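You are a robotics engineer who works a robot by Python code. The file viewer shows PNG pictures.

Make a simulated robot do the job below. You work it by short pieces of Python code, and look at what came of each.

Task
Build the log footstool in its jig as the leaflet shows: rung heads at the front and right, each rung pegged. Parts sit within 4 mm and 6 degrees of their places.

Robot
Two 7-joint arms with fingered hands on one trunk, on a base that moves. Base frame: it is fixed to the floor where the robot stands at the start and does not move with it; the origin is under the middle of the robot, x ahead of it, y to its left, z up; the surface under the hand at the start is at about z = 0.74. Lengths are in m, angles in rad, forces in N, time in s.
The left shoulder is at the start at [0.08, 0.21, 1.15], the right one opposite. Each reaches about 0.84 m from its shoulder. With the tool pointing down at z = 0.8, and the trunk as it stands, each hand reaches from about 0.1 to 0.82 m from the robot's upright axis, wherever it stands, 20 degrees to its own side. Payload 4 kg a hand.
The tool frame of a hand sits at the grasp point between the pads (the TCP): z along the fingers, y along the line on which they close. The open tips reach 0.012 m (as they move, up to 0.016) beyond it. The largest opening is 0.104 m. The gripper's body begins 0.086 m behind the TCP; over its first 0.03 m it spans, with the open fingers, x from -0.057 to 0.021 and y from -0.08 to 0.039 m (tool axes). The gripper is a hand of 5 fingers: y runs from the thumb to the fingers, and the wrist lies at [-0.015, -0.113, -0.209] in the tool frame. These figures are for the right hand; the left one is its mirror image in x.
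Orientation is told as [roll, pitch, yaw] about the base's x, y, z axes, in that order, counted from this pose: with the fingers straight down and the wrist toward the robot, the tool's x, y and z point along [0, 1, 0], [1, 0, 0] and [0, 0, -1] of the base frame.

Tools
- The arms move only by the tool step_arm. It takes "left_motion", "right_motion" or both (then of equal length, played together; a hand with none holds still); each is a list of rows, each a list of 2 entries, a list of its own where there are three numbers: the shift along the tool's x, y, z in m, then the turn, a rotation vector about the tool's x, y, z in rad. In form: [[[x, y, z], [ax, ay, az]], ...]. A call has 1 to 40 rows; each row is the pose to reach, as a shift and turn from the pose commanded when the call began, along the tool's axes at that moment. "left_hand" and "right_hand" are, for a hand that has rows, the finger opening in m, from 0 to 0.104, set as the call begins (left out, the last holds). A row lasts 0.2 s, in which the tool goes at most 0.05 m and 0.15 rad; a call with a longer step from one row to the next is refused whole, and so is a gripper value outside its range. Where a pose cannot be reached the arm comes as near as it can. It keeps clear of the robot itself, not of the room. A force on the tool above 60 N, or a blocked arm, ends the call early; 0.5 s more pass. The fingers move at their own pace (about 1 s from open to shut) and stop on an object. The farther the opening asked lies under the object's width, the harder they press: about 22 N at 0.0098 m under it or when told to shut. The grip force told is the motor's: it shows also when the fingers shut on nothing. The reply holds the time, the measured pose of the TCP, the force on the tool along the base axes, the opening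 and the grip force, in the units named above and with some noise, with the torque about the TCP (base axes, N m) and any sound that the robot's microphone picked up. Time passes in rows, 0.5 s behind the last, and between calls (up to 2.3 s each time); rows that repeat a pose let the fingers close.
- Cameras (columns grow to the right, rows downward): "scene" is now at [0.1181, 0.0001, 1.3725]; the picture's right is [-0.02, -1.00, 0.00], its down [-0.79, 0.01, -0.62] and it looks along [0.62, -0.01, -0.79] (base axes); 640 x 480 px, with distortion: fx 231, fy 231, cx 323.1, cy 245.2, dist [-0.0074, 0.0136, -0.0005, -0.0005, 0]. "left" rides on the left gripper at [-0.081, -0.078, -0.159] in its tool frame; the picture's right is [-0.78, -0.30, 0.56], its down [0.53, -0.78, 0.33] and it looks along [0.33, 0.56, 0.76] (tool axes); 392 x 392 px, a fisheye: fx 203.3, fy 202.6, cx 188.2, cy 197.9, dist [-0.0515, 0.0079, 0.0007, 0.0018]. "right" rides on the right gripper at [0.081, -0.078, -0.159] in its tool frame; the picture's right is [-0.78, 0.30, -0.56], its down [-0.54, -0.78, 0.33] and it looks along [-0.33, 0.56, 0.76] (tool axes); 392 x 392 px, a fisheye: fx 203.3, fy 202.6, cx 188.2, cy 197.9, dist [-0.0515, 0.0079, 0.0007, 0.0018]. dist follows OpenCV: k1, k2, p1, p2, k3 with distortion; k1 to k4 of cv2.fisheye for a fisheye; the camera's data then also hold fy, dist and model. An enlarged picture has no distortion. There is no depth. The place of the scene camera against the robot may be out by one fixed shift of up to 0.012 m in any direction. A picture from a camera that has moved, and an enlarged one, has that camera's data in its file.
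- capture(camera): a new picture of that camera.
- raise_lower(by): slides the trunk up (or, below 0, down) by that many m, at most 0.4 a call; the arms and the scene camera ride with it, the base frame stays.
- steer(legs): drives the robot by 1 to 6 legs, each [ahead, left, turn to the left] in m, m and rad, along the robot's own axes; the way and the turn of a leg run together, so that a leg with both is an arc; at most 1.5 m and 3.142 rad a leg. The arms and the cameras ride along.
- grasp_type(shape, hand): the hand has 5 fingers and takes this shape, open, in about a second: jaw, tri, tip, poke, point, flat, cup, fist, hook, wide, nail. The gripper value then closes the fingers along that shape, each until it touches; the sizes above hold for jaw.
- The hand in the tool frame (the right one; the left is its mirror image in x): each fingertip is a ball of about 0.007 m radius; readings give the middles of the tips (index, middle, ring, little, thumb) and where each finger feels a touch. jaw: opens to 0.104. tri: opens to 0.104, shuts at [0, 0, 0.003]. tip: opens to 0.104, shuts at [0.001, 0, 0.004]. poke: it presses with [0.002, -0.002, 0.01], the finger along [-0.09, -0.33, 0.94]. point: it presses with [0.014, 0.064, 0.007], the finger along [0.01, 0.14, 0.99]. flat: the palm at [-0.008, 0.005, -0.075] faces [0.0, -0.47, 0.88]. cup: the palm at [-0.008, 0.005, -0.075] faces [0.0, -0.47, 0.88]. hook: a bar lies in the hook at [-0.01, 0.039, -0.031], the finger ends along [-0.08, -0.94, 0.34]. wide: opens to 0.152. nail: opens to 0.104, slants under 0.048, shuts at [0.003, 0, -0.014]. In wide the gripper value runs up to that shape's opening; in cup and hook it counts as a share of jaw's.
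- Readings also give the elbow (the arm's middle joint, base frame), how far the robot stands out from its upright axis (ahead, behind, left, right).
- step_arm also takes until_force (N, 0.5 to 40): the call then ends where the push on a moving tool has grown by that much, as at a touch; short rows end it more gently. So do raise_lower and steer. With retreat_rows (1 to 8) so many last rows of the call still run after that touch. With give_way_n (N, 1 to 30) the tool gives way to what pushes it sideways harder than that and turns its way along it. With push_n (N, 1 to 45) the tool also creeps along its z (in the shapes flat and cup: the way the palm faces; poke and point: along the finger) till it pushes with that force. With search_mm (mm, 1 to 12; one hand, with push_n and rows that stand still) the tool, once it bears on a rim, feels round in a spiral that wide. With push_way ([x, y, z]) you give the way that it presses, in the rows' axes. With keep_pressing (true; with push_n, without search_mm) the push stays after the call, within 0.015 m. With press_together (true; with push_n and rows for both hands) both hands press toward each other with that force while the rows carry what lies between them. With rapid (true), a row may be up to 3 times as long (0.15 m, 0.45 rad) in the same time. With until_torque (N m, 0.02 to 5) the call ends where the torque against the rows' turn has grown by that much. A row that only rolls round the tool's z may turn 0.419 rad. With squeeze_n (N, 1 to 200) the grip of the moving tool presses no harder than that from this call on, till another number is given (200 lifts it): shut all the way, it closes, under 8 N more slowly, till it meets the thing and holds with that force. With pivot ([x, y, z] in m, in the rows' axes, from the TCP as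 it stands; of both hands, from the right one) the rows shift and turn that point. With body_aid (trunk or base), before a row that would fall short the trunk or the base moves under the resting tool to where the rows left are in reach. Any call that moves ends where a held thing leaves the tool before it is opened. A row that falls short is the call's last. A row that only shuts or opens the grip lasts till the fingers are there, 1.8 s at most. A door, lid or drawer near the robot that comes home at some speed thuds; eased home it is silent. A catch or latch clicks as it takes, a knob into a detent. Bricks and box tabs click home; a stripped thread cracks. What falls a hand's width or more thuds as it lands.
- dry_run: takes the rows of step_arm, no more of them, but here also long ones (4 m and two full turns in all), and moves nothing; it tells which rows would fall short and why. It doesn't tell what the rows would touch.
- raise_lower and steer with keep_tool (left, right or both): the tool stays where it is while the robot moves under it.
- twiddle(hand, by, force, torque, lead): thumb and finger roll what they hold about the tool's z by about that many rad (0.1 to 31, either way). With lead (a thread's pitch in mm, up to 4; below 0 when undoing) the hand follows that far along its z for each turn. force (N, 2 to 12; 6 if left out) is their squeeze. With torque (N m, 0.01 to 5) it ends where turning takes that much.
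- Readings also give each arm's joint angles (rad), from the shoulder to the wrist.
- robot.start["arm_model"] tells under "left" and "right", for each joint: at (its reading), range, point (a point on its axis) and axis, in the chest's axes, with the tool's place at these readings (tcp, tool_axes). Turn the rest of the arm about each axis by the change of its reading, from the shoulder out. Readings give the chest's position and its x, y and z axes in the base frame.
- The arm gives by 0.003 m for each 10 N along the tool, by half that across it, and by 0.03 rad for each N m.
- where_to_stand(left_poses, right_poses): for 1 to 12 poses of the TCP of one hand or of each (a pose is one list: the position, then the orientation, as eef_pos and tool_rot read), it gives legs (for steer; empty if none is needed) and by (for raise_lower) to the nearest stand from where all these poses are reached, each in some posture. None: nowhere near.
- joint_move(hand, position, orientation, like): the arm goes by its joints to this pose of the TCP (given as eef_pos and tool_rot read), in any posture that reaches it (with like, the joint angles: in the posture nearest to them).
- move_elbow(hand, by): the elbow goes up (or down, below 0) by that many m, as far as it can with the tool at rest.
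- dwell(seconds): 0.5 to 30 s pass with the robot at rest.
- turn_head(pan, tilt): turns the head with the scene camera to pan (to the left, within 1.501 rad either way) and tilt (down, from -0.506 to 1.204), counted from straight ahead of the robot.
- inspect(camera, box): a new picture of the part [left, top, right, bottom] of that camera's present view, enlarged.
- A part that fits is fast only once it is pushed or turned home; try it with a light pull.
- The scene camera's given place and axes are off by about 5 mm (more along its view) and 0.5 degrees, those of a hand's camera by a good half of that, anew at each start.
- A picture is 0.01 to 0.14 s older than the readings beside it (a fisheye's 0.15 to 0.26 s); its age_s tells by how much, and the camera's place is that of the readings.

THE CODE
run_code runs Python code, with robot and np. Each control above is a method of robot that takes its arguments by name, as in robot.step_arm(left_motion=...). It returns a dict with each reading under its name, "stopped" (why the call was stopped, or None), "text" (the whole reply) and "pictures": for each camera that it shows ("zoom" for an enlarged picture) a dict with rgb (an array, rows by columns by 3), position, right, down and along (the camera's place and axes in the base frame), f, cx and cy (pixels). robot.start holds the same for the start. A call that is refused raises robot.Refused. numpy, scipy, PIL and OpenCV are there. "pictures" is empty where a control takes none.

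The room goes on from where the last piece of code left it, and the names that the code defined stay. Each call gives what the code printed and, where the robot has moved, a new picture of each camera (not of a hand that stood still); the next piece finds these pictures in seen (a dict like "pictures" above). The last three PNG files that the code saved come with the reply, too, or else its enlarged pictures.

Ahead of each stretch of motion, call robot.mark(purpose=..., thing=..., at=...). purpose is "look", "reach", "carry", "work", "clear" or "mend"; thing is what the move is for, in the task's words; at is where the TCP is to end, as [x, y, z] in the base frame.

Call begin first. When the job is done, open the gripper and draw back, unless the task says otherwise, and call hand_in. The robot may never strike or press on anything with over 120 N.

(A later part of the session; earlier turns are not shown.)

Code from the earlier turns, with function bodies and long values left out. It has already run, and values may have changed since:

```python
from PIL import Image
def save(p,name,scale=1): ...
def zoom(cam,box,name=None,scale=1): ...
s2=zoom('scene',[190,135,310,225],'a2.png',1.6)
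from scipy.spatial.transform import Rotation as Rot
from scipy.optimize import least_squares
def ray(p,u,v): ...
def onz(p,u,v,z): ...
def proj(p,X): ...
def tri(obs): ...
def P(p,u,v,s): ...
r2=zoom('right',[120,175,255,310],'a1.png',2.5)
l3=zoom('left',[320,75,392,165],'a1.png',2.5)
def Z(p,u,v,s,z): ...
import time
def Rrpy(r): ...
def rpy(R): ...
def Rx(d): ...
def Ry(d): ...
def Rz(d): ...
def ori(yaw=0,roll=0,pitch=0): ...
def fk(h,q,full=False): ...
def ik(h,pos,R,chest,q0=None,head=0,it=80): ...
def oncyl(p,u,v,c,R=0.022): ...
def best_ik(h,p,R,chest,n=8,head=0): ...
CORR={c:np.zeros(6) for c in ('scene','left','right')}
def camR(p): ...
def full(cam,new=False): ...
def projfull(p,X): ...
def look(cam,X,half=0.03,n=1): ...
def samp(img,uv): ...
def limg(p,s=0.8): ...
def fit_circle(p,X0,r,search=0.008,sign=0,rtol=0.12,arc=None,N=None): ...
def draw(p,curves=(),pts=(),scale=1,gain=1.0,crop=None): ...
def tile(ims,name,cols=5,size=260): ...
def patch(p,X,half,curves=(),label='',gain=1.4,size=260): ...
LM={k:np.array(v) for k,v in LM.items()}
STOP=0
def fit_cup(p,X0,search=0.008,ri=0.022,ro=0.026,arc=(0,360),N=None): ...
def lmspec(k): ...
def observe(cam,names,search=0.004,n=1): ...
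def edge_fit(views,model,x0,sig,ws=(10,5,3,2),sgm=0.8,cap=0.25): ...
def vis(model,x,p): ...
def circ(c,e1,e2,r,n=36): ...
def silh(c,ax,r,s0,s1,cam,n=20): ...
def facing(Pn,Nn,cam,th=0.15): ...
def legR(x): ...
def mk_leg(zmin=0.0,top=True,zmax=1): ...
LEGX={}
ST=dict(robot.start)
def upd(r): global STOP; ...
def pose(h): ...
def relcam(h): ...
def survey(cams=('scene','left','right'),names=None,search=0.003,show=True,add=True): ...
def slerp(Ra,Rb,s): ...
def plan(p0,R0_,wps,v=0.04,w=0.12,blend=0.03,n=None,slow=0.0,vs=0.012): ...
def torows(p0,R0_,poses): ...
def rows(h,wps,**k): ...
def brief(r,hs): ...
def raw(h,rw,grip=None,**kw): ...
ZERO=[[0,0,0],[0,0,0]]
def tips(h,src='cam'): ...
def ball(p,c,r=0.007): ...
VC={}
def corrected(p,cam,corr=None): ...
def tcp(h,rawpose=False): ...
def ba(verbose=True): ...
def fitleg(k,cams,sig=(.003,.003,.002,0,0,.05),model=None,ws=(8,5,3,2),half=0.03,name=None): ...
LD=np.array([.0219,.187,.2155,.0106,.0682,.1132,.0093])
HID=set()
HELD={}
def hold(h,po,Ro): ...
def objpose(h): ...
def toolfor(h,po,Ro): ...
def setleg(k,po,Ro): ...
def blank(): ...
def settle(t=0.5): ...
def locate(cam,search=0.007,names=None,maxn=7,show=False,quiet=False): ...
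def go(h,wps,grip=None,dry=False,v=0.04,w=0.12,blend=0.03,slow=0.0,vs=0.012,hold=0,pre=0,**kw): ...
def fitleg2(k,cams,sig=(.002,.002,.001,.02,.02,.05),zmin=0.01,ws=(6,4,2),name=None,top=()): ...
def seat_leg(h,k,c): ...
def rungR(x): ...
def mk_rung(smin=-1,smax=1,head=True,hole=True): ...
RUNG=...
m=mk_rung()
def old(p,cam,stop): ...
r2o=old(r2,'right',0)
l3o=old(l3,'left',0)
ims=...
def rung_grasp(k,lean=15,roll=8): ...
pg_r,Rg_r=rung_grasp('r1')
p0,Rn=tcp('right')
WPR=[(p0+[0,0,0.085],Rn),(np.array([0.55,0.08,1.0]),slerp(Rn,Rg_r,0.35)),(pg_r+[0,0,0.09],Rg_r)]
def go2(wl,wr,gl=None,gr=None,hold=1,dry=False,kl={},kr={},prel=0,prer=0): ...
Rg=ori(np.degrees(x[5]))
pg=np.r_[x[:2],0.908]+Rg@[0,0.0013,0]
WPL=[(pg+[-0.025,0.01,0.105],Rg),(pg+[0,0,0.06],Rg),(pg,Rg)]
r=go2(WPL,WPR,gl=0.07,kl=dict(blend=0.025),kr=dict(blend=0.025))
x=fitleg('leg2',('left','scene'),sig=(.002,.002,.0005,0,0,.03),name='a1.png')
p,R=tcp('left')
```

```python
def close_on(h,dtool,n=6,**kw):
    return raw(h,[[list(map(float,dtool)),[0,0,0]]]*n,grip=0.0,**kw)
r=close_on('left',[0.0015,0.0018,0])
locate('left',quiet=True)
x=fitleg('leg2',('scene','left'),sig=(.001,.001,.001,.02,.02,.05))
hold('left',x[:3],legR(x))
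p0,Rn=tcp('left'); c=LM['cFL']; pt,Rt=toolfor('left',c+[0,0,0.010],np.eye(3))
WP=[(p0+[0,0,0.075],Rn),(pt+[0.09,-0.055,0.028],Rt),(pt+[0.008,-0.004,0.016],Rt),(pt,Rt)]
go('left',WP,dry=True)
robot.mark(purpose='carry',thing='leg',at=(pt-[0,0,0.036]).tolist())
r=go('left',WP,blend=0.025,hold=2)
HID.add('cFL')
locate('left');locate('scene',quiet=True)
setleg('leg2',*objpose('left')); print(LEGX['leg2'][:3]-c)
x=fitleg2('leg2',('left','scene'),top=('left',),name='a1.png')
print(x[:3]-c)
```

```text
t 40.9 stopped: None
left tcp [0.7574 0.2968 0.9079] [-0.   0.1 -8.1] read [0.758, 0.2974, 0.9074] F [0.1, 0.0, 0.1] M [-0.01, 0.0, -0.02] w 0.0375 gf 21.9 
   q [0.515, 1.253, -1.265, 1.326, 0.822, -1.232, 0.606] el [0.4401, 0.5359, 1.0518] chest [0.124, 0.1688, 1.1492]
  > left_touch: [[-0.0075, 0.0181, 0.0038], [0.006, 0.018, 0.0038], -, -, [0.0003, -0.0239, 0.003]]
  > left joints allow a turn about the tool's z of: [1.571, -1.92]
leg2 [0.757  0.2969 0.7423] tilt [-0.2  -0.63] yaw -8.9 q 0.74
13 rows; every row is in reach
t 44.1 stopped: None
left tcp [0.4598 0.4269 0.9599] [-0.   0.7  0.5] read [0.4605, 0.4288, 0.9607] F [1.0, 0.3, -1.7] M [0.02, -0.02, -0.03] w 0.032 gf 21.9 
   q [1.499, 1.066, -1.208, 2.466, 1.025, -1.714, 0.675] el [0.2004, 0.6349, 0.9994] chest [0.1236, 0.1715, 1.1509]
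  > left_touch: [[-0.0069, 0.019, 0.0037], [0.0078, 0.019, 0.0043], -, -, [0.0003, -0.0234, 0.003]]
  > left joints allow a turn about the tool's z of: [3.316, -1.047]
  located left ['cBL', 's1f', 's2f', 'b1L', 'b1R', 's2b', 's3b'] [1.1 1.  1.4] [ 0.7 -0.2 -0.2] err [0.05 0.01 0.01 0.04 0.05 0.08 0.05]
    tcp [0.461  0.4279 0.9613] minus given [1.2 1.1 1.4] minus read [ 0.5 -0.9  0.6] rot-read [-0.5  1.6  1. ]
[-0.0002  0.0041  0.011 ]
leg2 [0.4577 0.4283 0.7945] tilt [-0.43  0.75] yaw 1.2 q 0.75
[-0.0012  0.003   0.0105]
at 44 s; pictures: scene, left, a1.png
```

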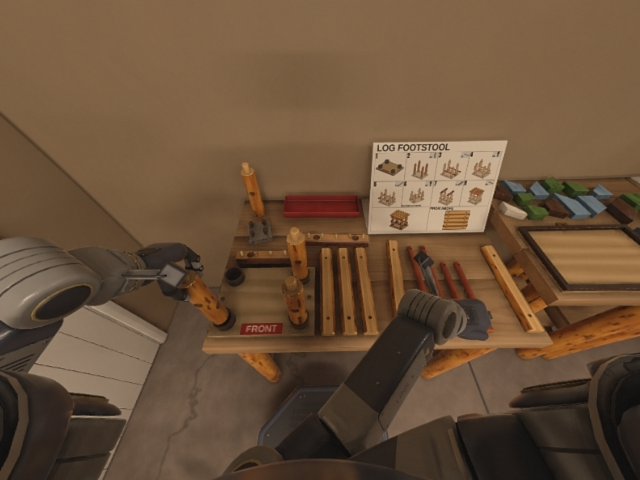

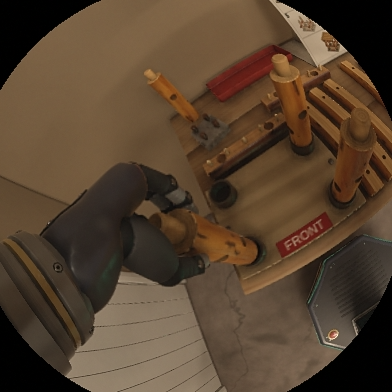

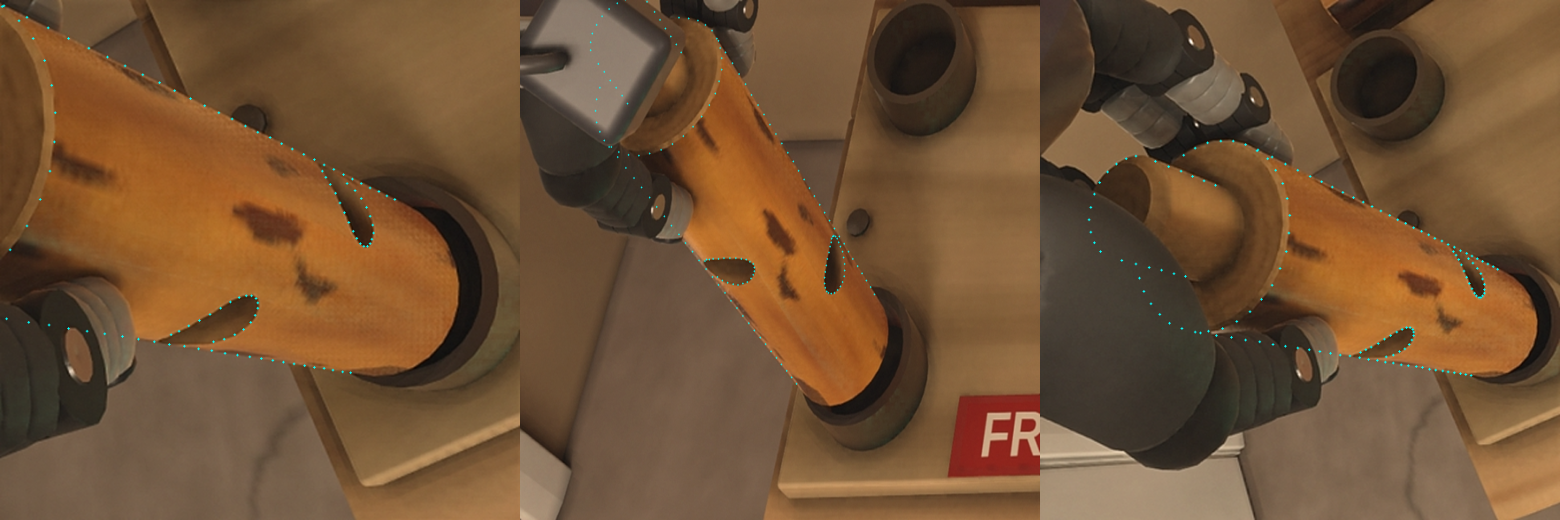

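```python
r=seat_leg('left','leg2',c)
locate('left');locate('scene',quiet=True)
print('by hand',objpose('left')[0]-c)
LEGX['leg2'][:6]=np.r_[c+[0,0,-0.026],0,0,0]
x=fitleg2('leg2',('left','scene'),top=('left',),zmin=0.035,name='a1.png'); print(x[:3]-c)
```

```text
t 47.2 stopped: stopped in row 13 (left hand): the force on the tool changed by as much as was asked; the commanded pose now lies on the row's line, as far along as the tool got
left tcp [0.4595 0.4231 0.923 ] [ 0.5 -0.2 -0.4] read [0.4607, 0.4226, 0.9229] F [0.2, 0.1, 0.8] M [0.01, 0.03, -0.02] w 0.0312 gf 22.2 
   q [1.62, 0.934, -1.466, 2.48, 0.798, -1.602, 0.59] el [0.1715, 0.6173, 0.9683] chest [0.1232, 0.1713, 1.1509]
  > left_touch: [[-0.007, 0.0177, 0.0038], [0.0065, 0.0189, 0.0043], -, -, [-0.0003, -0.0229, 0.0032]]
  > left joints allow a turn about the tool's z of: [4.189, -0.524]
  > stopped in row 13 (left hand): the force on the tool changed by as much as was asked; the commanded pose now lies on the row's line, as far along as the tool got
  located left ['cBL', 's1f', 'b1L', 'b1R', 's1b', 's2b', 's3b'] [ 1.9 -1.5  1.1] [-0.2  0.5 -0.3] err [0.02 0.05 0.04 0.09 0.11 0.07 0.05]
    tcp [0.4613 0.4216 0.924 ] minus given [ 1.8 -1.5  1. ] minus read [ 0.6 -1.   1.1] rot-read [ 1.1 -0.4 -1.7]
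by hand [ 0.0016 -0.0019 -0.0269]
leg2 [0.4595 0.425  0.7579] tilt [ 0.76 -0.11] yaw -1.6 q 0.68
[ 0.0006 -0.0003 -0.0261]
at 47 s; pictures: scene, left, a1.png
```

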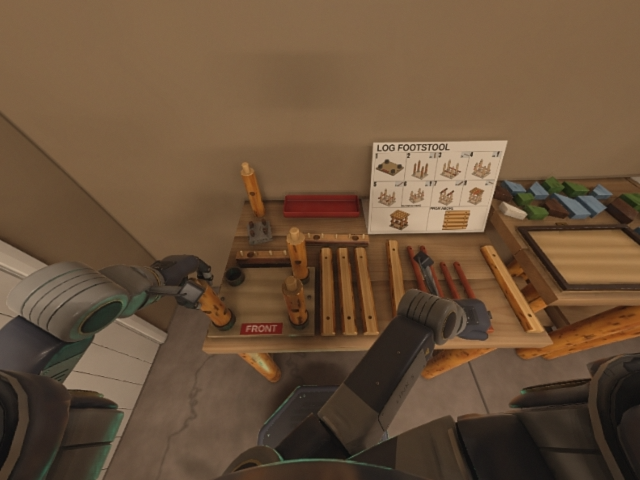

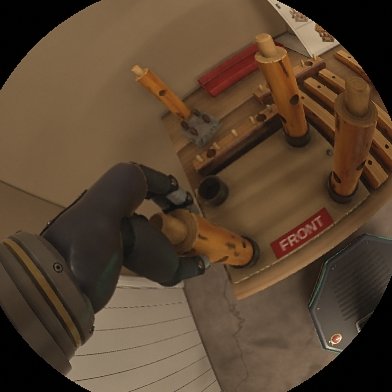

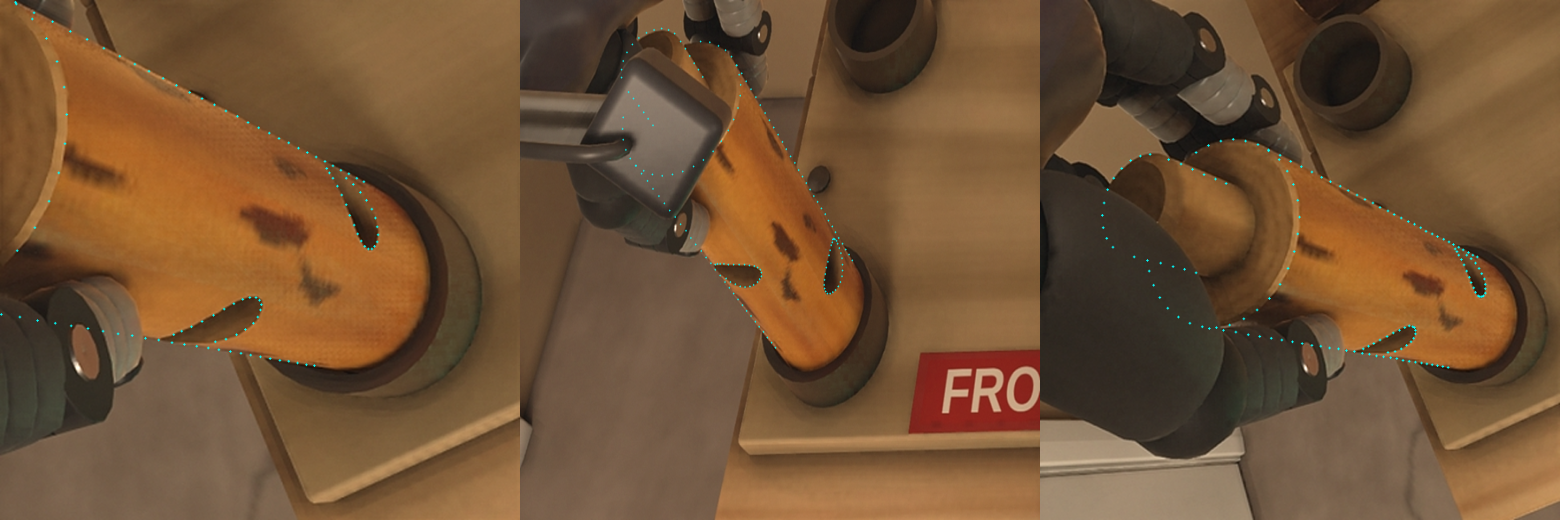

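```python
import re,ast
def drytips(h,sh,rv):
    t=robot.dry_run(**{h+'_motion':[[list(map(float,sh)),list(map(float,rv))]]})['text']
    return np.array(ast.literal_eval(re.search(h+r' fingertips at the last pose.*?: (\[\[.*?\]\])',t).group(1)))
print(robot.dry_run(left_motion=[[[0.5,0,0],[0,0,3.0]]]))
t0=time.time()
def cmdpose(h,n=10):
    rg=np.random.default_rng(1); S=rg.normal(size=(n,3))*0.25; V=Rot.random(n,random_state=2)
    Y=np.array([drytips(h,s,v) for s,v in zip(S,V.as_rotvec())]); p0,R0_=pose(h); f0=np.array(ST[h+'_fingertips'])
    def res(x):
        R=Rot.from_rotvec(x[3:6]).as_matrix()@R0_; f=f0+x[6:].reshape(5,3)
        return np.r_[np.array([p0+x[:3]+(S[i]+V[i].apply(f))@R.T-Y[i] for i in range(n)]).ravel()/0.0003,x[6:]/0.001]
    s=least_squares(res,np.zeros(21),x_scale=0.001)
    cmdpose.rms=np.sqrt((s.fun**2).mean())*0.3
    return p0+s.x[:3],Rot.from_rotvec(s.x[3:6]).as_matrix()@R0_
def dpose(a,b): return ((a[0]-b[0])*1000).round(1),(Rot.from_matrix(a[1]@b[1].T).as_rotvec()*1000).round(1)
for h in ('left','right'):
    C=cmdpose(h); print(h,C[0],cmdpose.rms,'true-cmd',dpose(tcp(h),C),'given-cmd',dpose(tcp(h,True),C),'read-cmd',dpose(pose(h),C))
print(time.time()-t0); blank()
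```

```text
{'stopped': None, 'text': 'left hand would fall short: row 1 (row 1: joint 3, 6 at its end (1 is at the shoulder); short by 0.154 m and 0.925 rad; no clear posture reaches the last pose from here; it does with the base 0.141 m ahead and 0.141 to the left; it does with the tool turned by [0.419, -0.314, 0.0] rad about the base axes; with body_aid the robot looks for a place from which the rows are in reach)\nleft fingertips at the last pose, as now bent (base frame): [[0.443, 0.929, 0.923], [0.445, 0.912, 0.923], [0.474, 0.898, 0.992], [0.476, 0.886, 0.998], [0.494, 0.927, 0.925]]', 'left hand would fall short': 'row 1 (row 1: joint 3, 6 at its end (1 is at the shoulder); short by 0.154 m and 0.925 rad; no clear posture reaches the last pose from here; it does with the base 0.141 m ahead and 0.141 to the left; it does with the tool turned by [0.419, -0.314, 0.0] rad about the base axes; with body_aid the robot looks for a place from which the rows are in reach)', 'left fingertips at the last pose, as now bent (base frame)': [[0.443, 0.929, 0.923], [0.445, 0.912, 0.923], [0.474, 0.898, 0.992], [0.476, 0.886, 0.998], [0.494, 0.927, 0.925]], 'pictures': {}}
left [0.4614 0.4229 0.9221] 0.26607284845781726 true-cmd (array([-0.1, -1.3,  1.9]), array([-1.7,  0.5,  2.1])) given-cmd (array([-1.9,  0.2,  0.9]), array([-1.5,  0.1,  2.5])) read-cmd (array([-0.7, -0.3,  0.8]), array([-2.8,  0.9,  3.9]))
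right [ 0.4294 -0.1352  0.849 ] 0.2773820132823465 true-cmd (array([-1.2, -1.4,  0.5]), array([-2.7,  1.8,  1.3])) given-cmd (array([-1.2, -1.4,  0.5]), array([-2.7,  1.8,  1.3])) read-cmd (array([0.1, 0.3, 0.4]), array([-0.4, -0.5,  0.1]))
8.292918682098389
at 47 s; pictures: scene, a1.png
```

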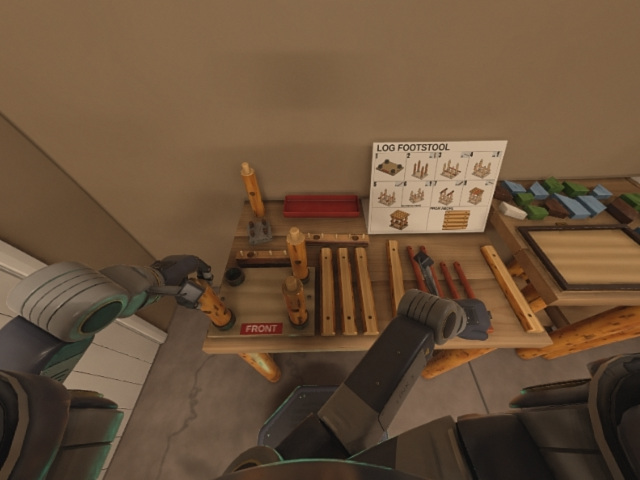

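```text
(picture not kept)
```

```python
def ref(h):
    """where the tool will really be if the present command is met: seen pose less the tracking error"""
    C=cmdpose(h,8); pr,Rr_=pose(h); p,R=tcp(h)
    if (h,STOP) not in VC: return C
    return p-(pr-C[0]),C[1]@Rr_.T@R
def rows(h,wps,**k):
    p0,R=ref(h); return torows(p0,R,plan(p0,R,wps,**k))
p0,Rn=tcp('left')
x=LEGX['leg1'];Rg=ori(np.degrees(x[5]));pg=np.r_[x[:2],0.908]+Rg@[0,0.0013,0]
WP=[(p0+[0,0,0.085],Rn),(pg+[-0.025,0,0.095],Rg),(pg+[0,0,0.06],Rg),(pg,Rg)]
go('left',WP,dry=True,blend=0.025)
robot.mark(purpose='clear',thing='leg',at=(p0+[0,0,0.085]).tolist())
r=raw('left',[ZERO],grip=0.07)
robot.mark(purpose='reach',thing='leg',at=pg.tolist())
r=go('left',WP,blend=0.025,hold=1)
locate('left');locate('scene',quiet=True)
x=fitleg('leg1',('left','scene'),sig=(.002,.002,.0005,0,0,.03),name='a1.png')
p,R=tcp('left'); dt=R.T@(np.r_[x[:2],p[2]]-p); print('leg axis in tool',dt)
for k in ('leg2','leg3','leg4'):
    LEGX[k][3:5]=0; x=fitleg(k,('scene',),sig=(.0004,.0004,.0004,.003,.003,.05),model=mk_leg(zmin=0.035))
```

```text
18 rows; every row is in reach
t 48.9 stopped: None
left tcp [0.4611 0.4227 0.9231] [ 0.5 -0.3 -0.4] read [0.4606, 0.423, 0.921] F [0.6, 0.6, 0.0] M [-0.03, -0.03, -0.02] w 0.0713 gf 0.0 
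   q [1.627, 0.93, -1.473, 2.482, 0.792, -1.597, 0.586] el [0.1691, 0.6177, 0.9691] chest [0.1235, 0.1713, 1.1509]
  > left joints allow a turn about the tool's z of: [4.189, -0.524]
t 53.0 stopped: None
left tcp [0.8904 0.4001 0.909 ] [-0.   0.   4.4] read [0.8907, 0.3991, 0.9092] F [0.0, -0.7, 0.4] M [0.01, 0.0, -0.01] w 0.0714 gf 0.2 
   q [0.262, 1.429, -1.189, 0.466, 0.988, -0.984, 0.295] el [0.4809, 0.4742, 1.0973] chest [0.1244, 0.1694, 1.1492]
  > left joints allow a turn about the tool's z of: [0.524, -0.698]
  NOT located left ['b1L']
leg1 [0.8884 0.4004 0.744 ] tilt [0. 0.] yaw 4.5 q 0.74
leg axis in tool [ 0.0012 -0.0018 -0.    ]
leg2 [0.4593 0.425  0.7576] tilt [-0.01  0.01] yaw -0.2 q 0.83
leg3 [0.5906 0.2259 0.7581] tilt [0.03 0.  ] yaw 1.1 q 0.9
leg4 [0.4583 0.2254 0.7582] tilt [0.02 0.04] yaw 0.0 q 0.85
at 53 s; pictures: scene, left, a1.png
```

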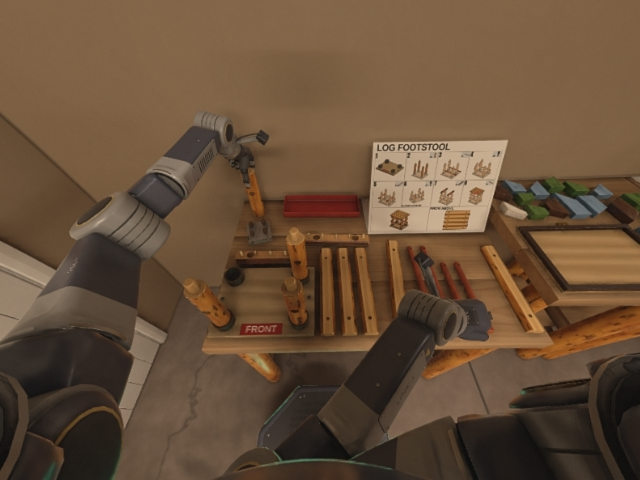

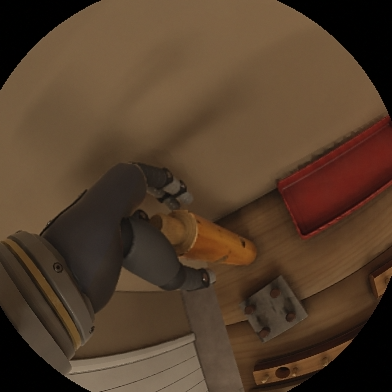

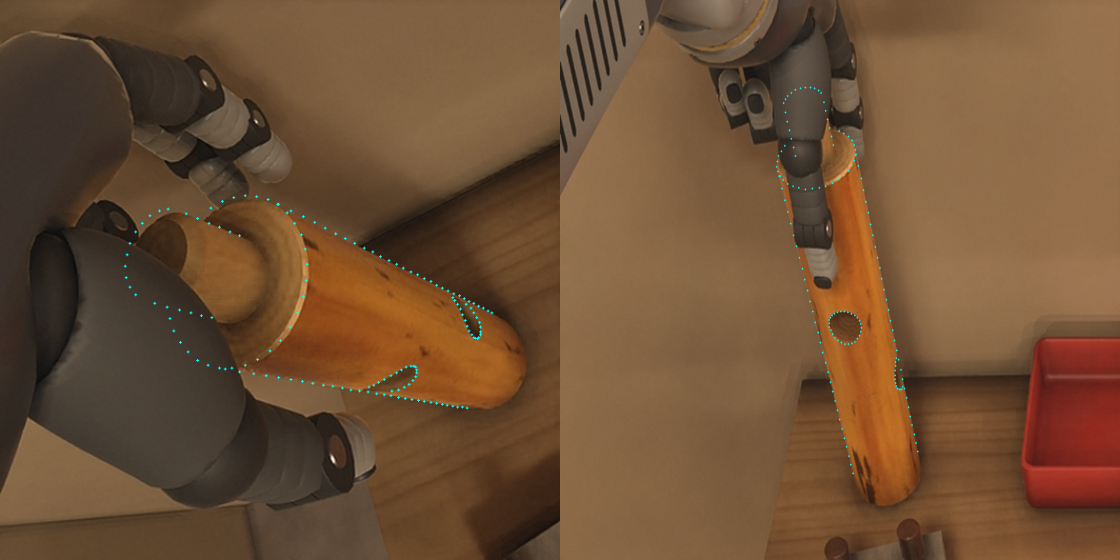

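```python
x=fitleg('leg1',('left',),sig=(.003,.003,.001,0,0,.01))
p,R=tcp('left'); dt=R.T@(np.r_[x[:2],p[2]]-p); print('leg axis in tool',dt)
d=np.clip(dt-[0,-0.0013,0],-0.003,0.003)*0.8
r=close_on('left',[d[0],d[1],0])
x=fitleg('leg1',('left',),sig=(.001,.001,.001,.01,.01,.03))
hold('left',x[:3],legR(x))
p0,Rn=tcp('left'); c=LM['cBL']; pt,Rt=toolfor('left',c+[0,0,0.010],np.eye(3))
WP=[(p0+[0,0,0.082],Rn),(pt+[0.07,0,0.03],Rt),(pt+[0.008,0,0.018],Rt),(pt,Rt)]
go('left',WP,dry=True)
robot.mark(purpose='carry',thing='leg',at=(pt-[0,0,0.036]).tolist())
r=go('left',WP,blend=0.025,hold=2)
HID.add('cBL')
locate('left');locate('scene',quiet=True)
setleg('leg1',*objpose('left')); print(LEGX['leg1'][:3]-c)
x=fitleg2('leg1',('left','scene'),top=('left',),name='a1.png')
print(x[:3]-c, dpose(tcp('left'),ref('left')))
```

```text
leg1 [0.8892 0.4016 0.7408] tilt [0. 0.] yaw 4.4 q 0.81
leg axis in tool [ 0.0023 -0.0009 -0.    ]
t 54.7 stopped: None
left tcp [0.8926 0.4032 0.9078] [0.  0.  4.5] read [0.8924, 0.4032, 0.9093] F [0.7, -0.1, -0.3] M [-0.01, 0.0, 0.02] w 0.037 gf 14.3 
   q [0.262, 1.431, -1.185, 0.456, 0.991, -0.981, 0.284] el [0.4804, 0.4746, 1.1021] chest [0.1244, 0.1694, 1.1492]
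  > left_touch: [[-0.0067, 0.0159, 0.0052], -, -, -, [0.0001, -0.026, 0.0023]]
  > left joints allow a turn about the tool's z of: [0.524, -0.698]
leg1 [0.8911 0.4039 0.7403] tilt [ 0.17 -0.62] yaw 4.6 q 0.81
13 rows; every row is in reach
t 57.8 stopped: None
left tcp [0.5947 0.4241 0.9628] [-0.2  0.5 -0. ] read [0.5945, 0.4253, 0.9632] F [-0.7, -0.4, -0.9] M [-0.02, -0.01, 0.01] w 0.0316 gf 22.1 
   q [1.145, 1.251, -1.246, 2.012, 0.97, -1.51, 0.695] el [0.2981, 0.6442, 1.0465] chest [0.1226, 0.17, 1.1491]
  > left_touch: [[-0.0076, 0.0181, 0.0039], [0.0069, 0.018, 0.0037], -, -, [0.0003, -0.0242, 0.003]]
  > left joints allow a turn about the tool's z of: [3.491, -2.269]
  located left ['b1L', 'b1R', 'b2L', 's3b', 'b2R'] [-0.1 -1.2  1.3] [ 2.2  1.2 -0.9] err [0.04 0.04 0.07 0.21 0.29]
    tcp [0.5945 0.4232 0.9642] minus given [-0.2 -0.9  1.4] minus read [ 0.  -2.1  1. ] rot-read [-0.8 -1.4  1.8]
[ 0.0005 -0.0016  0.0127]
leg1 [0.5922 0.422  0.7967] tilt [-0.54 -0.11] yaw -0.3 q 0.84
[ 0.0014 -0.0031  0.0127] (array([0.4, 0.5, 2. ]), array([ 0.7,  0.8, -1.3]))
at 58 s; pictures: scene, left, a1.png
```

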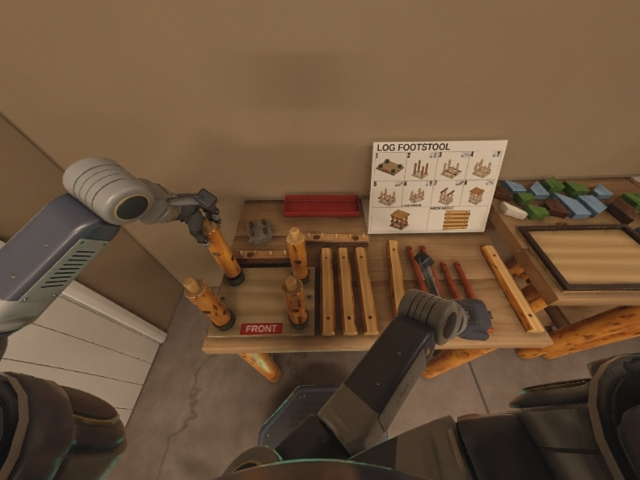

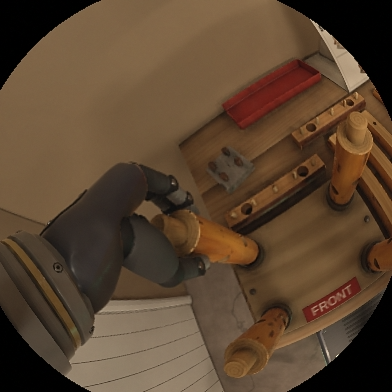

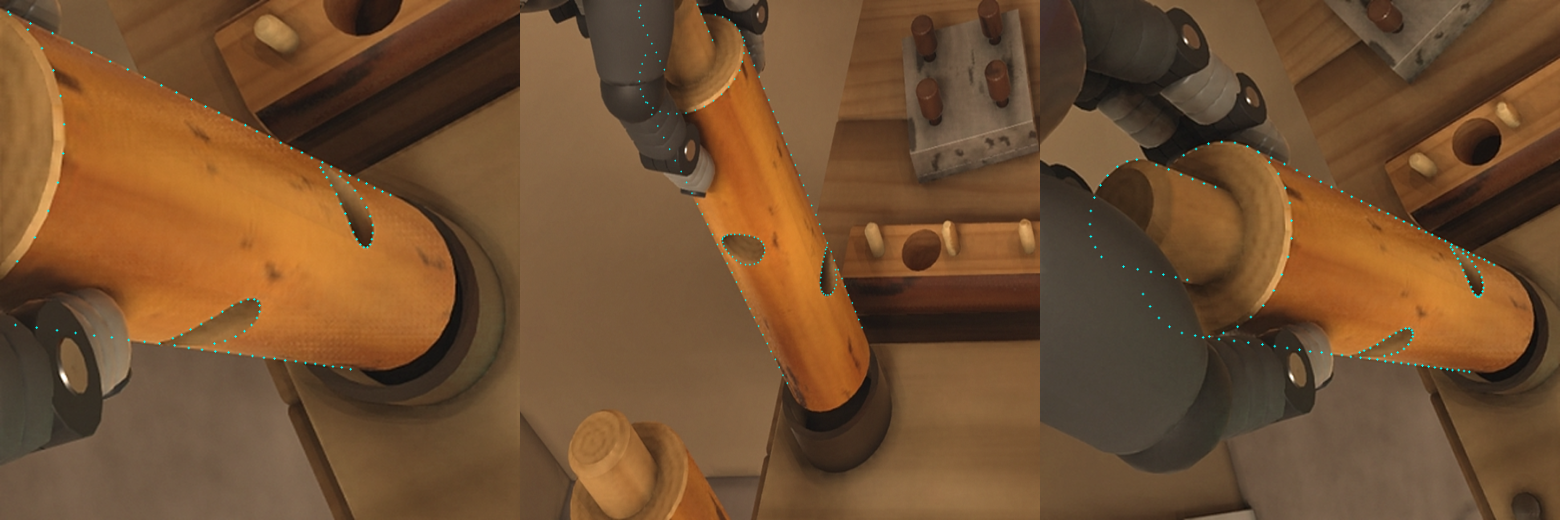

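```python
def seat_leg(h,k,c):
    x=LEGX[k]; hold(h,x[:3],legR(x)); p0,Rn=ref(h)
    ps=[toolfor(h,c+[0,0,dz],np.eye(3)) for dz in (0.008,0.005,0.002,-0.002,-0.006,-0.011,-0.016,-0.020,-0.023,-0.0255,-0.028,-0.030,-0.032)]
    return raw(h,torows(p0,Rn,ps),until_force=8)
r=seat_leg('left','leg1',c)
locate('left');locate('scene',quiet=True)
print('by hand',objpose('left')[0]-c)
LEGX['leg1'][:6]=np.r_[c+[0,0,-0.026],0,0,0]
x=fitleg2('leg1',('left','scene'),top=('left',),zmin=0.035); print(x[:3]-c)
# pegs
PEG={'pFL':[.7525,.394,.792],'pBL':[.795,.405,.792],'pFR':[.763,.352,.792],'pBR':[.806,.363,.792]}
pa=look('left',[.778,.378,.78],0.045,n=3);pb=look('scene',[.778,.378,.78],0.045,n=3)
tile([draw(p,pts=list(PEG.values()),scale=2,gain=1.8) for p in (pa,pb)],'a1.png',2,800)
```

```text
t 60.8 stopped: None
left tcp [0.5943 0.4249 0.9225] [ 0.4  0.5 -0.1] read [0.5925, 0.4248, 0.9221] F [0.4, 0.6, 6.7] M [-0.01, 0.03, -0.01] w 0.0317 gf 21.8 
   q [1.19, 1.161, -1.37, 2.016, 0.85, -1.426, 0.682] el [0.2857, 0.638, 1.0262] chest [0.1235, 0.1705, 1.1504]
  > left_touch: [[-0.0074, 0.018, 0.0039], [0.0074, 0.0174, 0.0044], -, -, [0.0001, -0.0238, 0.0029]]
  > left joints allow a turn about the tool's z of: [3.491, -2.269]
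  located left ['b1L', 'b1R', 'b2L'] [-1.1 -0.6  1.5] [-1.5 -0.8 -0.4] err [0.01 0.04 0.02]
    tcp [0.5933 0.4241 0.9239] minus given [-1.  -0.9  1.4] minus read [ 0.8 -0.7  1.8] rot-read [-2.4  0.1  0.3]
by hand [ 0.0006 -0.001  -0.0276]
leg1 [0.5905 0.4248 0.7575] tilt [ 0.11 -0.05] yaw 0.0 q 0.82
[-0.0003 -0.0004 -0.0266]
at 61 s; pictures: scene, left, a1.png
```

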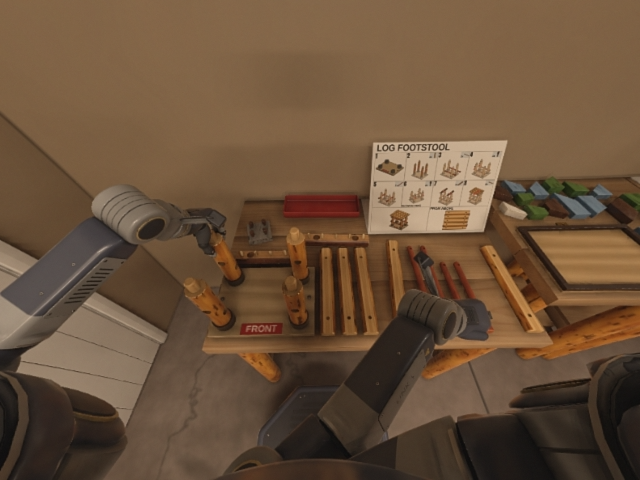

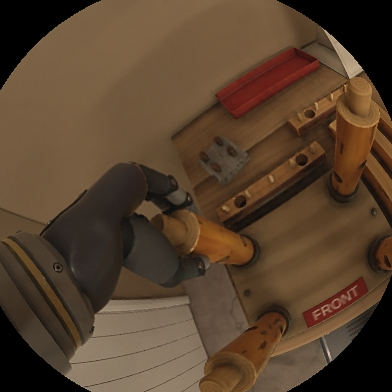

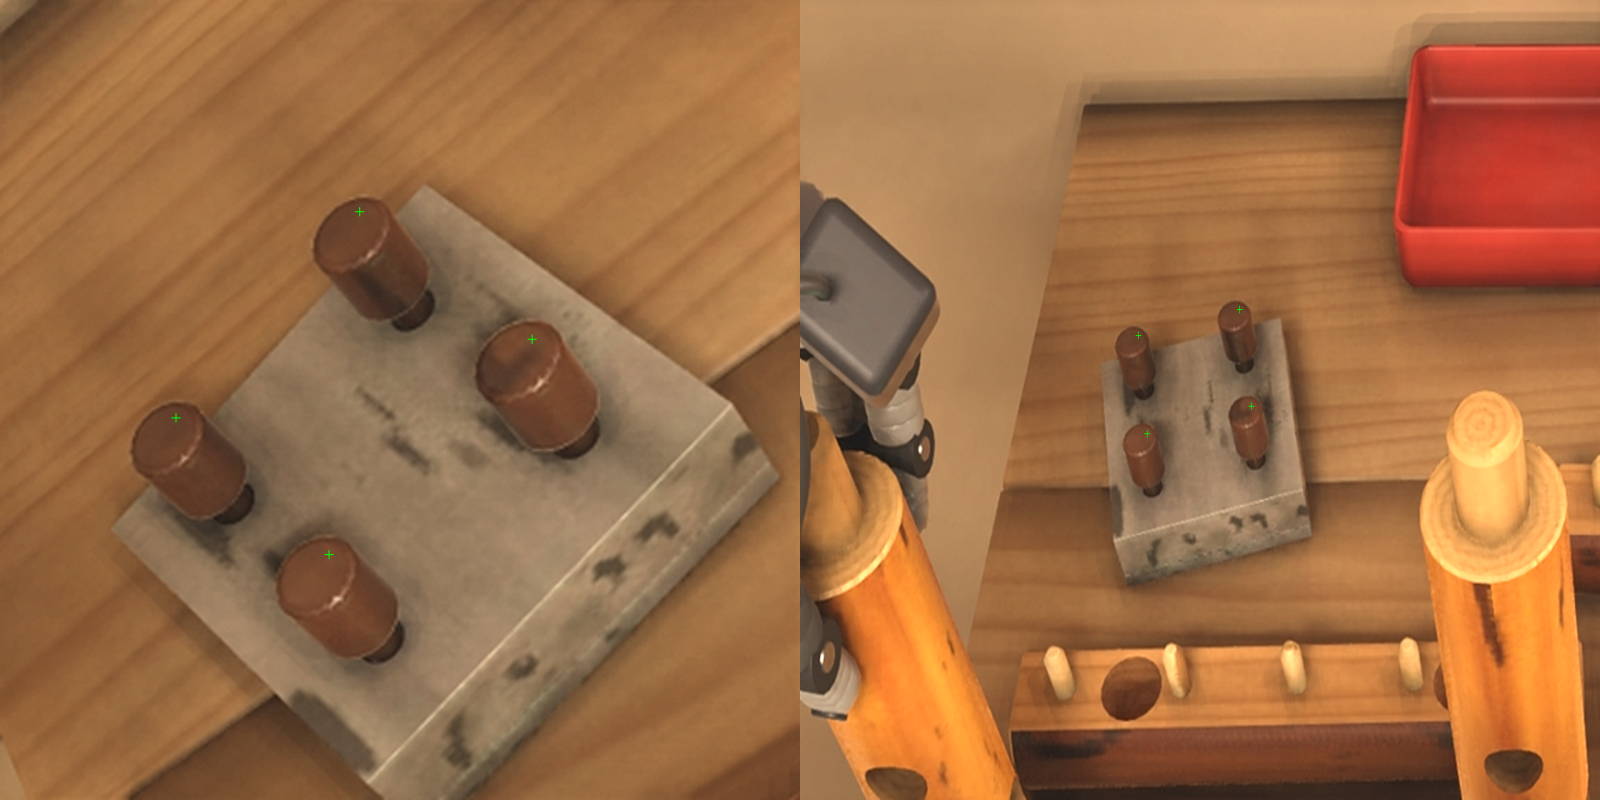

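```python
def pegR(x): return Rot.from_rotvec([x[3],x[4],0]).as_matrix()
def mk_peg(shank=0.006,tip=False):
  def pm(x,cam):
    # x: middle of the head's underside, tilt x,y, head r, head h, shank r, shank length
    b=x[:3];ex,ey,ez=pegR(x).T;Rh,H,rs,Ls=x[5:9];out=[]
    out.append(silh(b,ez,Rh,0.0015,H-0.0015,cam,10))
    Pn,T,D=circ(b,ex,ey,Rh,24); out.append((Pn,T,facing(Pn,D,cam,0.1)))
    Pn,T,D=circ(b+(H-0.0003)*ez,ex,ey,Rh,24); out.append((Pn,T,1-0.8*facing(Pn,D,cam,0.0)))
    v=cam-b; hid=(Rh-rs*0.5)*abs(v@ez)/np.linalg.norm(v-(v@ez)*ez)*0.85
    s=silh(b,ez,rs,-shank,-0.001,cam,14); out.append((s[0],s[1],s[2]*((s[0]-b)@ez<-hid)))
    return [np.concatenate([o[i] for o in out]) for i in range(3)]
  return pm
pm=mk_peg(); PEGX={}
locate('right',quiet=True)
for k,v in PEG.items():
    x0=np.r_[v[0]-0.003,v[1]+0.001,0.772,0,0,.006,.018,.003,.025]
    x,q=edge_fit([pa,pb],pm,x0,[.003,.003,.004,0,0,.001,.004,.0005,0],ws=(14,8,4,2)); PEGX[k]=x; print(k,x,q)
tile([draw(p,[vis(pm,x,p) for x in PEGX.values()],scale=2,gain=1.8) for p in (pa,pb)],'a1.png',2,800)
def fitrung(k,views,sig,model=None,ws=(6,4,2),name=None):
    model=model or mk_rung(); x,q=edge_fit(views,model,RUNG[k],list(sig)+[0]*(12-len(sig)),ws=ws); RUNG[k]=x
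    print(k,'shoulder',x[:3],'yaw,pitch,roll',np.degrees(x[3:6]).round(2),'hole',x[:3]+rungR(x)[:,0]*x[10],'q',q)
    if name: tile([draw(p,[vis(model,x,p)],scale=1.5,gain=1.4) for p in views],name,min(len(views),3),560)
    return x
def rungviews(k,cams,parts=(0.0,0.13,1.0),half=0.04):
    x=RUNG[k]; ex=rungR(x)[:,0]; vs=[]
    for cam in cams:
        for s in parts:
            v=look(cam,x[:3]+ex*(x[10] if s==1.0 else s),half if s!=1.0 else 0.025)
            if v is not None: vs.append(v)
    return vs
x=fitrung('r1',rungviews('r1',('right',))+rungviews('r1',('scene',),(1.0,)),[.002,.002,.001,.01,.003,.1,0,0,0,0,.002,0.0005],name='a2.png'); print(x[6:])
```

```text
pFL [0.7527 0.398  0.7699 0.     0.     0.0068 0.0195 0.004  0.025 ] 0.78
pBL [0.7948 0.4086 0.7697 0.     0.     0.0068 0.0202 0.0037 0.025 ] 0.81
pFR [0.7651 0.3558 0.7681 0.     0.     0.007  0.0192 0.0039 0.025 ] 0.8
pBR [0.8066 0.3664 0.7685 0.     0.     0.0068 0.0202 0.0037 0.025 ] 0.83
r1 shoulder [ 0.4399 -0.1361  0.7549] yaw,pitch,roll [-0.05  1.18  0.28] hole [ 0.6932 -0.1363  0.7497] q 0.93
[0.272  0.009  0.014  0.022  0.2534 0.0037]
at 61 s; pictures: a1.png, a2.png
```

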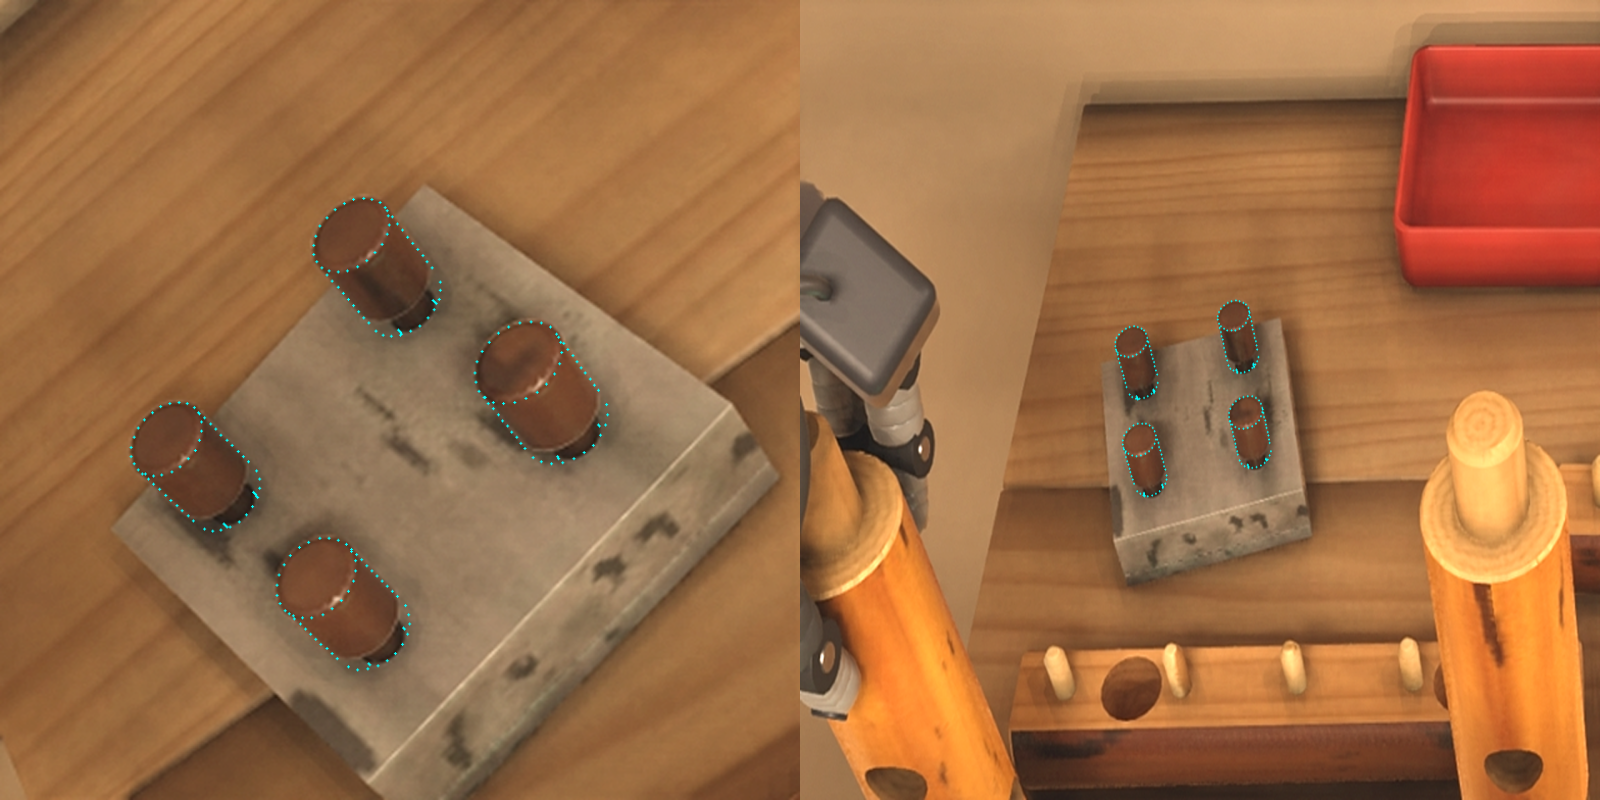

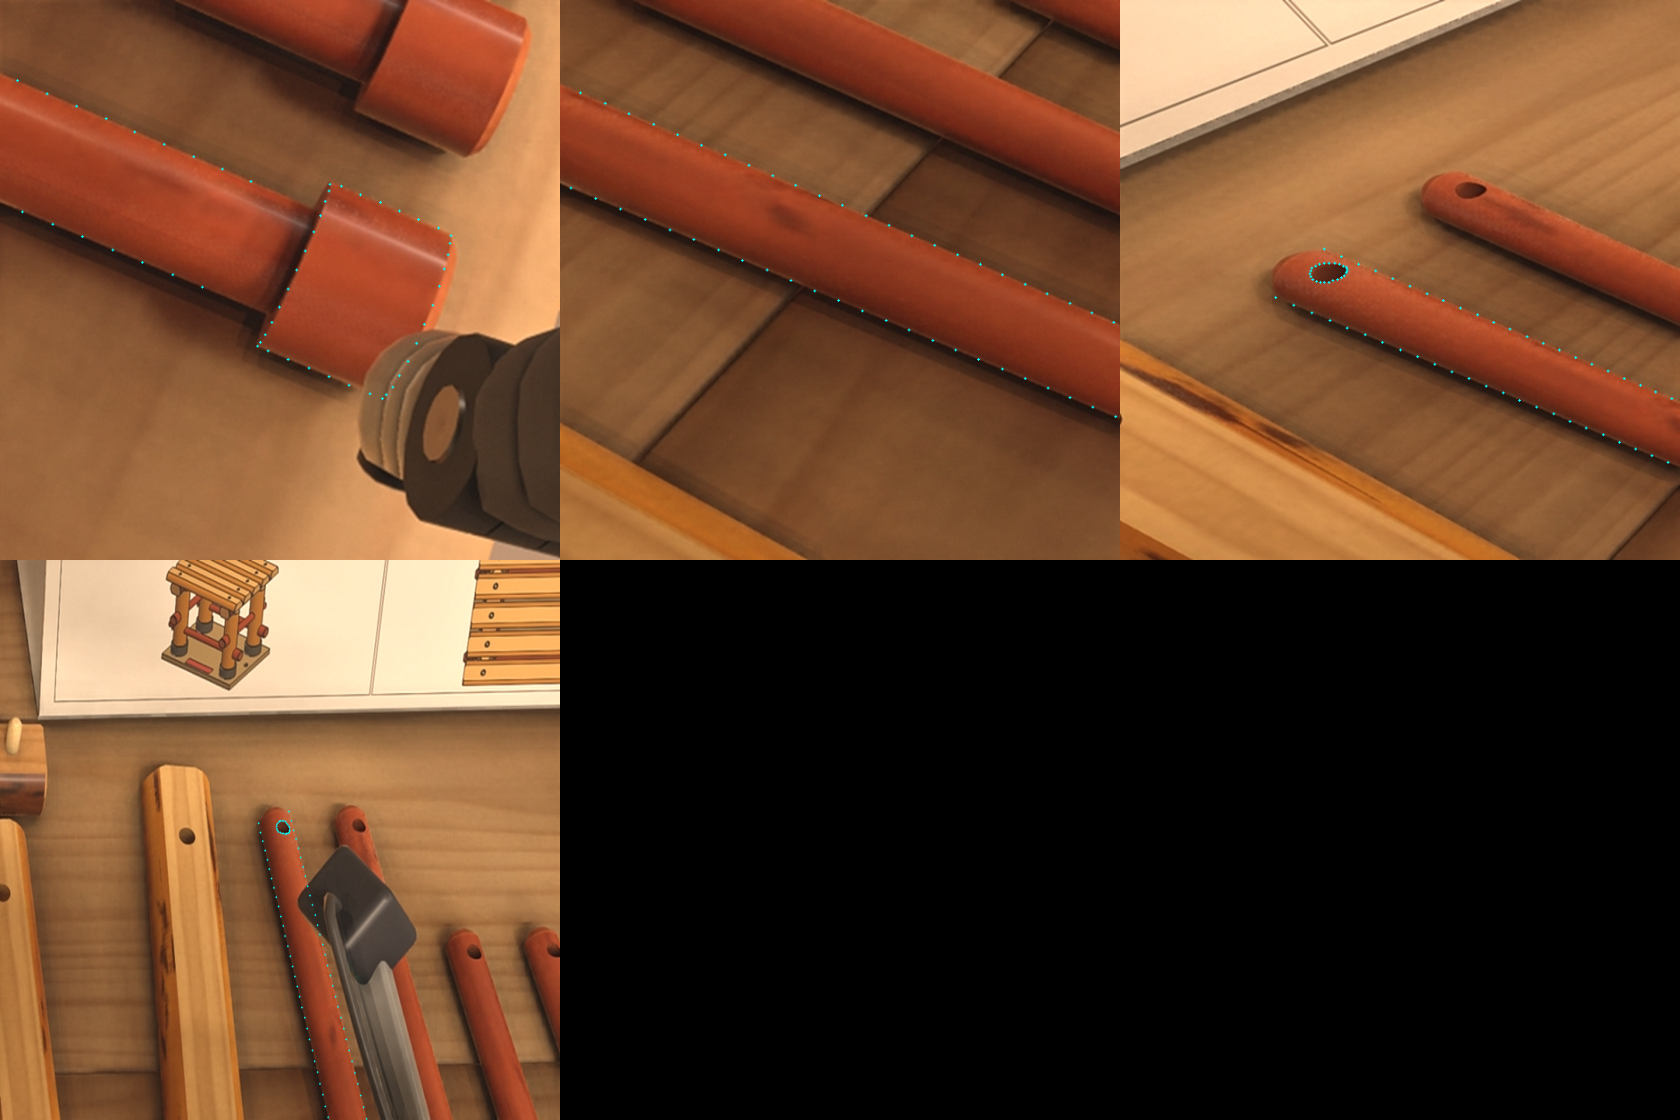

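```python
def go2(wl,wr,gl=None,gr=None,hold=1,dry=False,kl={},kr={},prel=0,prer=0):
    pl,Rl=ref('left');pr,Rr_=ref('right')
    a=plan(pl,Rl,wl,**kl);b=plan(pr,Rr_,wr,**kr);n=max(len(a)+prel,len(b)+prer)
    A=[ZERO]*prel+torows(pl,Rl,plan(pl,Rl,wl,n=n-prel,**kl));B=[ZERO]*prer+torows(pr,Rr_,plan(pr,Rr_,wr,n=n-prer,**kr));A+=[A[-1]]*hold;B+=[B[-1]]*hold
    if dry: print(n,'rows',[l for l in robot.dry_run(left_motion=A,right_motion=B)['text'].split('\n') if 'fingertips' not in l]);return
    kw={}
    if gl is not None:kw['left_hand']=gl
    if gr is not None:kw['right_hand']=gr
    r=upd(robot.step_arm(left_motion=A,right_motion=B,**kw)); brief(r,['left','right']); return r
for k in PEGX: PEGX[k][2]=0.773; PEGX[k][5:8]=[.007,.016,.003]
def rung_grasp(k,lean=15,roll=8):
    x=RUNG[k]; Ro=rungR(x); cH=x[:3]+Ro@[-0.0107,0,0]
    R=Rz(np.degrees(x[3]))@Rx(-roll)@ori(-90,lean)
    return cH-R@[0,-0.0008,0.0035],R
pg_r,Rg_r=rung_grasp('r1')
# check the whole insertion is in reach from here
def rung_target(leg,s):  # shoulder s short of the leg's face, along +y
    x=LEGX[leg]; return np.array([x[0],x[1]-0.022-s,0.7576+LD[4]]),Rz(90)
x=RUNG['r1']; HELD['right']=(Rg_r.T@(x[:3]-pg_r),Rg_r.T@rungR(x))
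a0=toolfor('right',*rung_target('leg3',0.282));a1=toolfor('right',*rung_target('leg3',0.0)); print(a0[0],np.degrees(rpy(a0[1])))
go('right',[(pg_r,Rg_r),(pg_r+[0,0,0.06],Rg_r),a0,a1],dry=True)
pl,Rl=tcp('left')
robot.mark(purpose='reach',thing='long rung',at=pg_r.tolist())
r=go2([(pl+[0,0,0.10],Rl)],[(pg_r+[0,0,0.018],Rg_r)],gl=0.07,gr=0.032,prel=3,hold=2)
locate('right'); print(r['right_fingertips'], dpose(tcp('right'),ref('right')))
def rel_rung(k):
    x=RUNG[k]; Ro=rungR(x); print('tips rel. to head middle (along, left, up) mm\n',((tips('right')-x[:3]-Ro@[-0.011,0,0])@Ro*1000).round(1)[[0,1,4]])
x=fitrung('r1',rungviews('r1',('right',),(0.0,0.07)),[.001,.001,.0005,.003,.001,0],name='a2.png'); rel_rung('r1')
p=look('right',pg_r+[0,-0.01,0.005],0.04,n=2); Image.fromarray(draw(p,[ball(p,c) for c in tips('right')[[0,1,4]]],scale=2.2,gain=1.5)).save('a1.png')
```

```text
[ 0.5909 -0.0898  0.8292] [16.1912 -8.2818 -0.1658]
26 rows; every row is in reach
t 64.0 stopped: None
left tcp [0.5923 0.4231 1.0205] [ 0.2  0.7 -0.1] read [0.5933, 0.4234, 1.0211] F [0.6, -0.8, 1.0] M [0.05, 0.01, 0.0] w 0.0709 gf 0.0 
   q [1.093, 1.389, -1.096, 1.981, 1.121, -1.62, 0.712] el [0.3208, 0.6445, 1.0859] chest [0.1227, 0.1703, 1.1508]
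right tcp [ 0.4292 -0.1378  0.7777] [ 14.8  -8.2 -90.2] read [0.4303, -0.1375, 0.7783] F [0.6, -0.4, 0.4] M [0.05, 0.0, -0.01] w 0.0319 gf 0.1 
   q [-1.604, 1.094, 2.33, 2.135, -1.321, -0.604, 1.166] el [0.1796, 0.2315, 1.0248] chest [0.1227, 0.1703, 1.1508]
  > left joints allow a turn about the tool's z of: [2.443, -1.047]
  > right joints allow a turn about the tool's z of: [4.189, -0.175]
  located right ['s4f', 's5f', 's5b'] [-0.4  0.2  0.4] [ 0.7 -0.2  0.9] err [0.02 0.03 0.03]
    tcp [ 0.4289 -0.1375  0.778 ] minus given [-0.3  0.3  0.3] minus read [-1.4 -0.  -0.3] rot-read [ 1.4 -2.9 -0.6]
[[0.0094, 0.0227, 0.0043], [-0.0081, 0.0227, 0.0038], [-0.0257, -0.0079, -0.0552], [-0.0359, -0.0081, -0.0623], [-0.0004, -0.0238, 0.0031]] (array([ 0.4, -1.4,  2.4]), array([-3.8,  7.1, -1.5]))
r1 shoulder [ 0.4401 -0.1358  0.7559] yaw,pitch,roll [-0.05  1.17  0.28] hole [ 0.6934 -0.136   0.7507] q 0.77
tips rel. to head middle (along, left, up) mm
 [[  9.5 -24.4  23.7]
 [ -7.5 -25.   19.4]
 [ -0.1  21.4  15.4]]
at 64 s; pictures: scene, right, left, a2.png, a1.png
```

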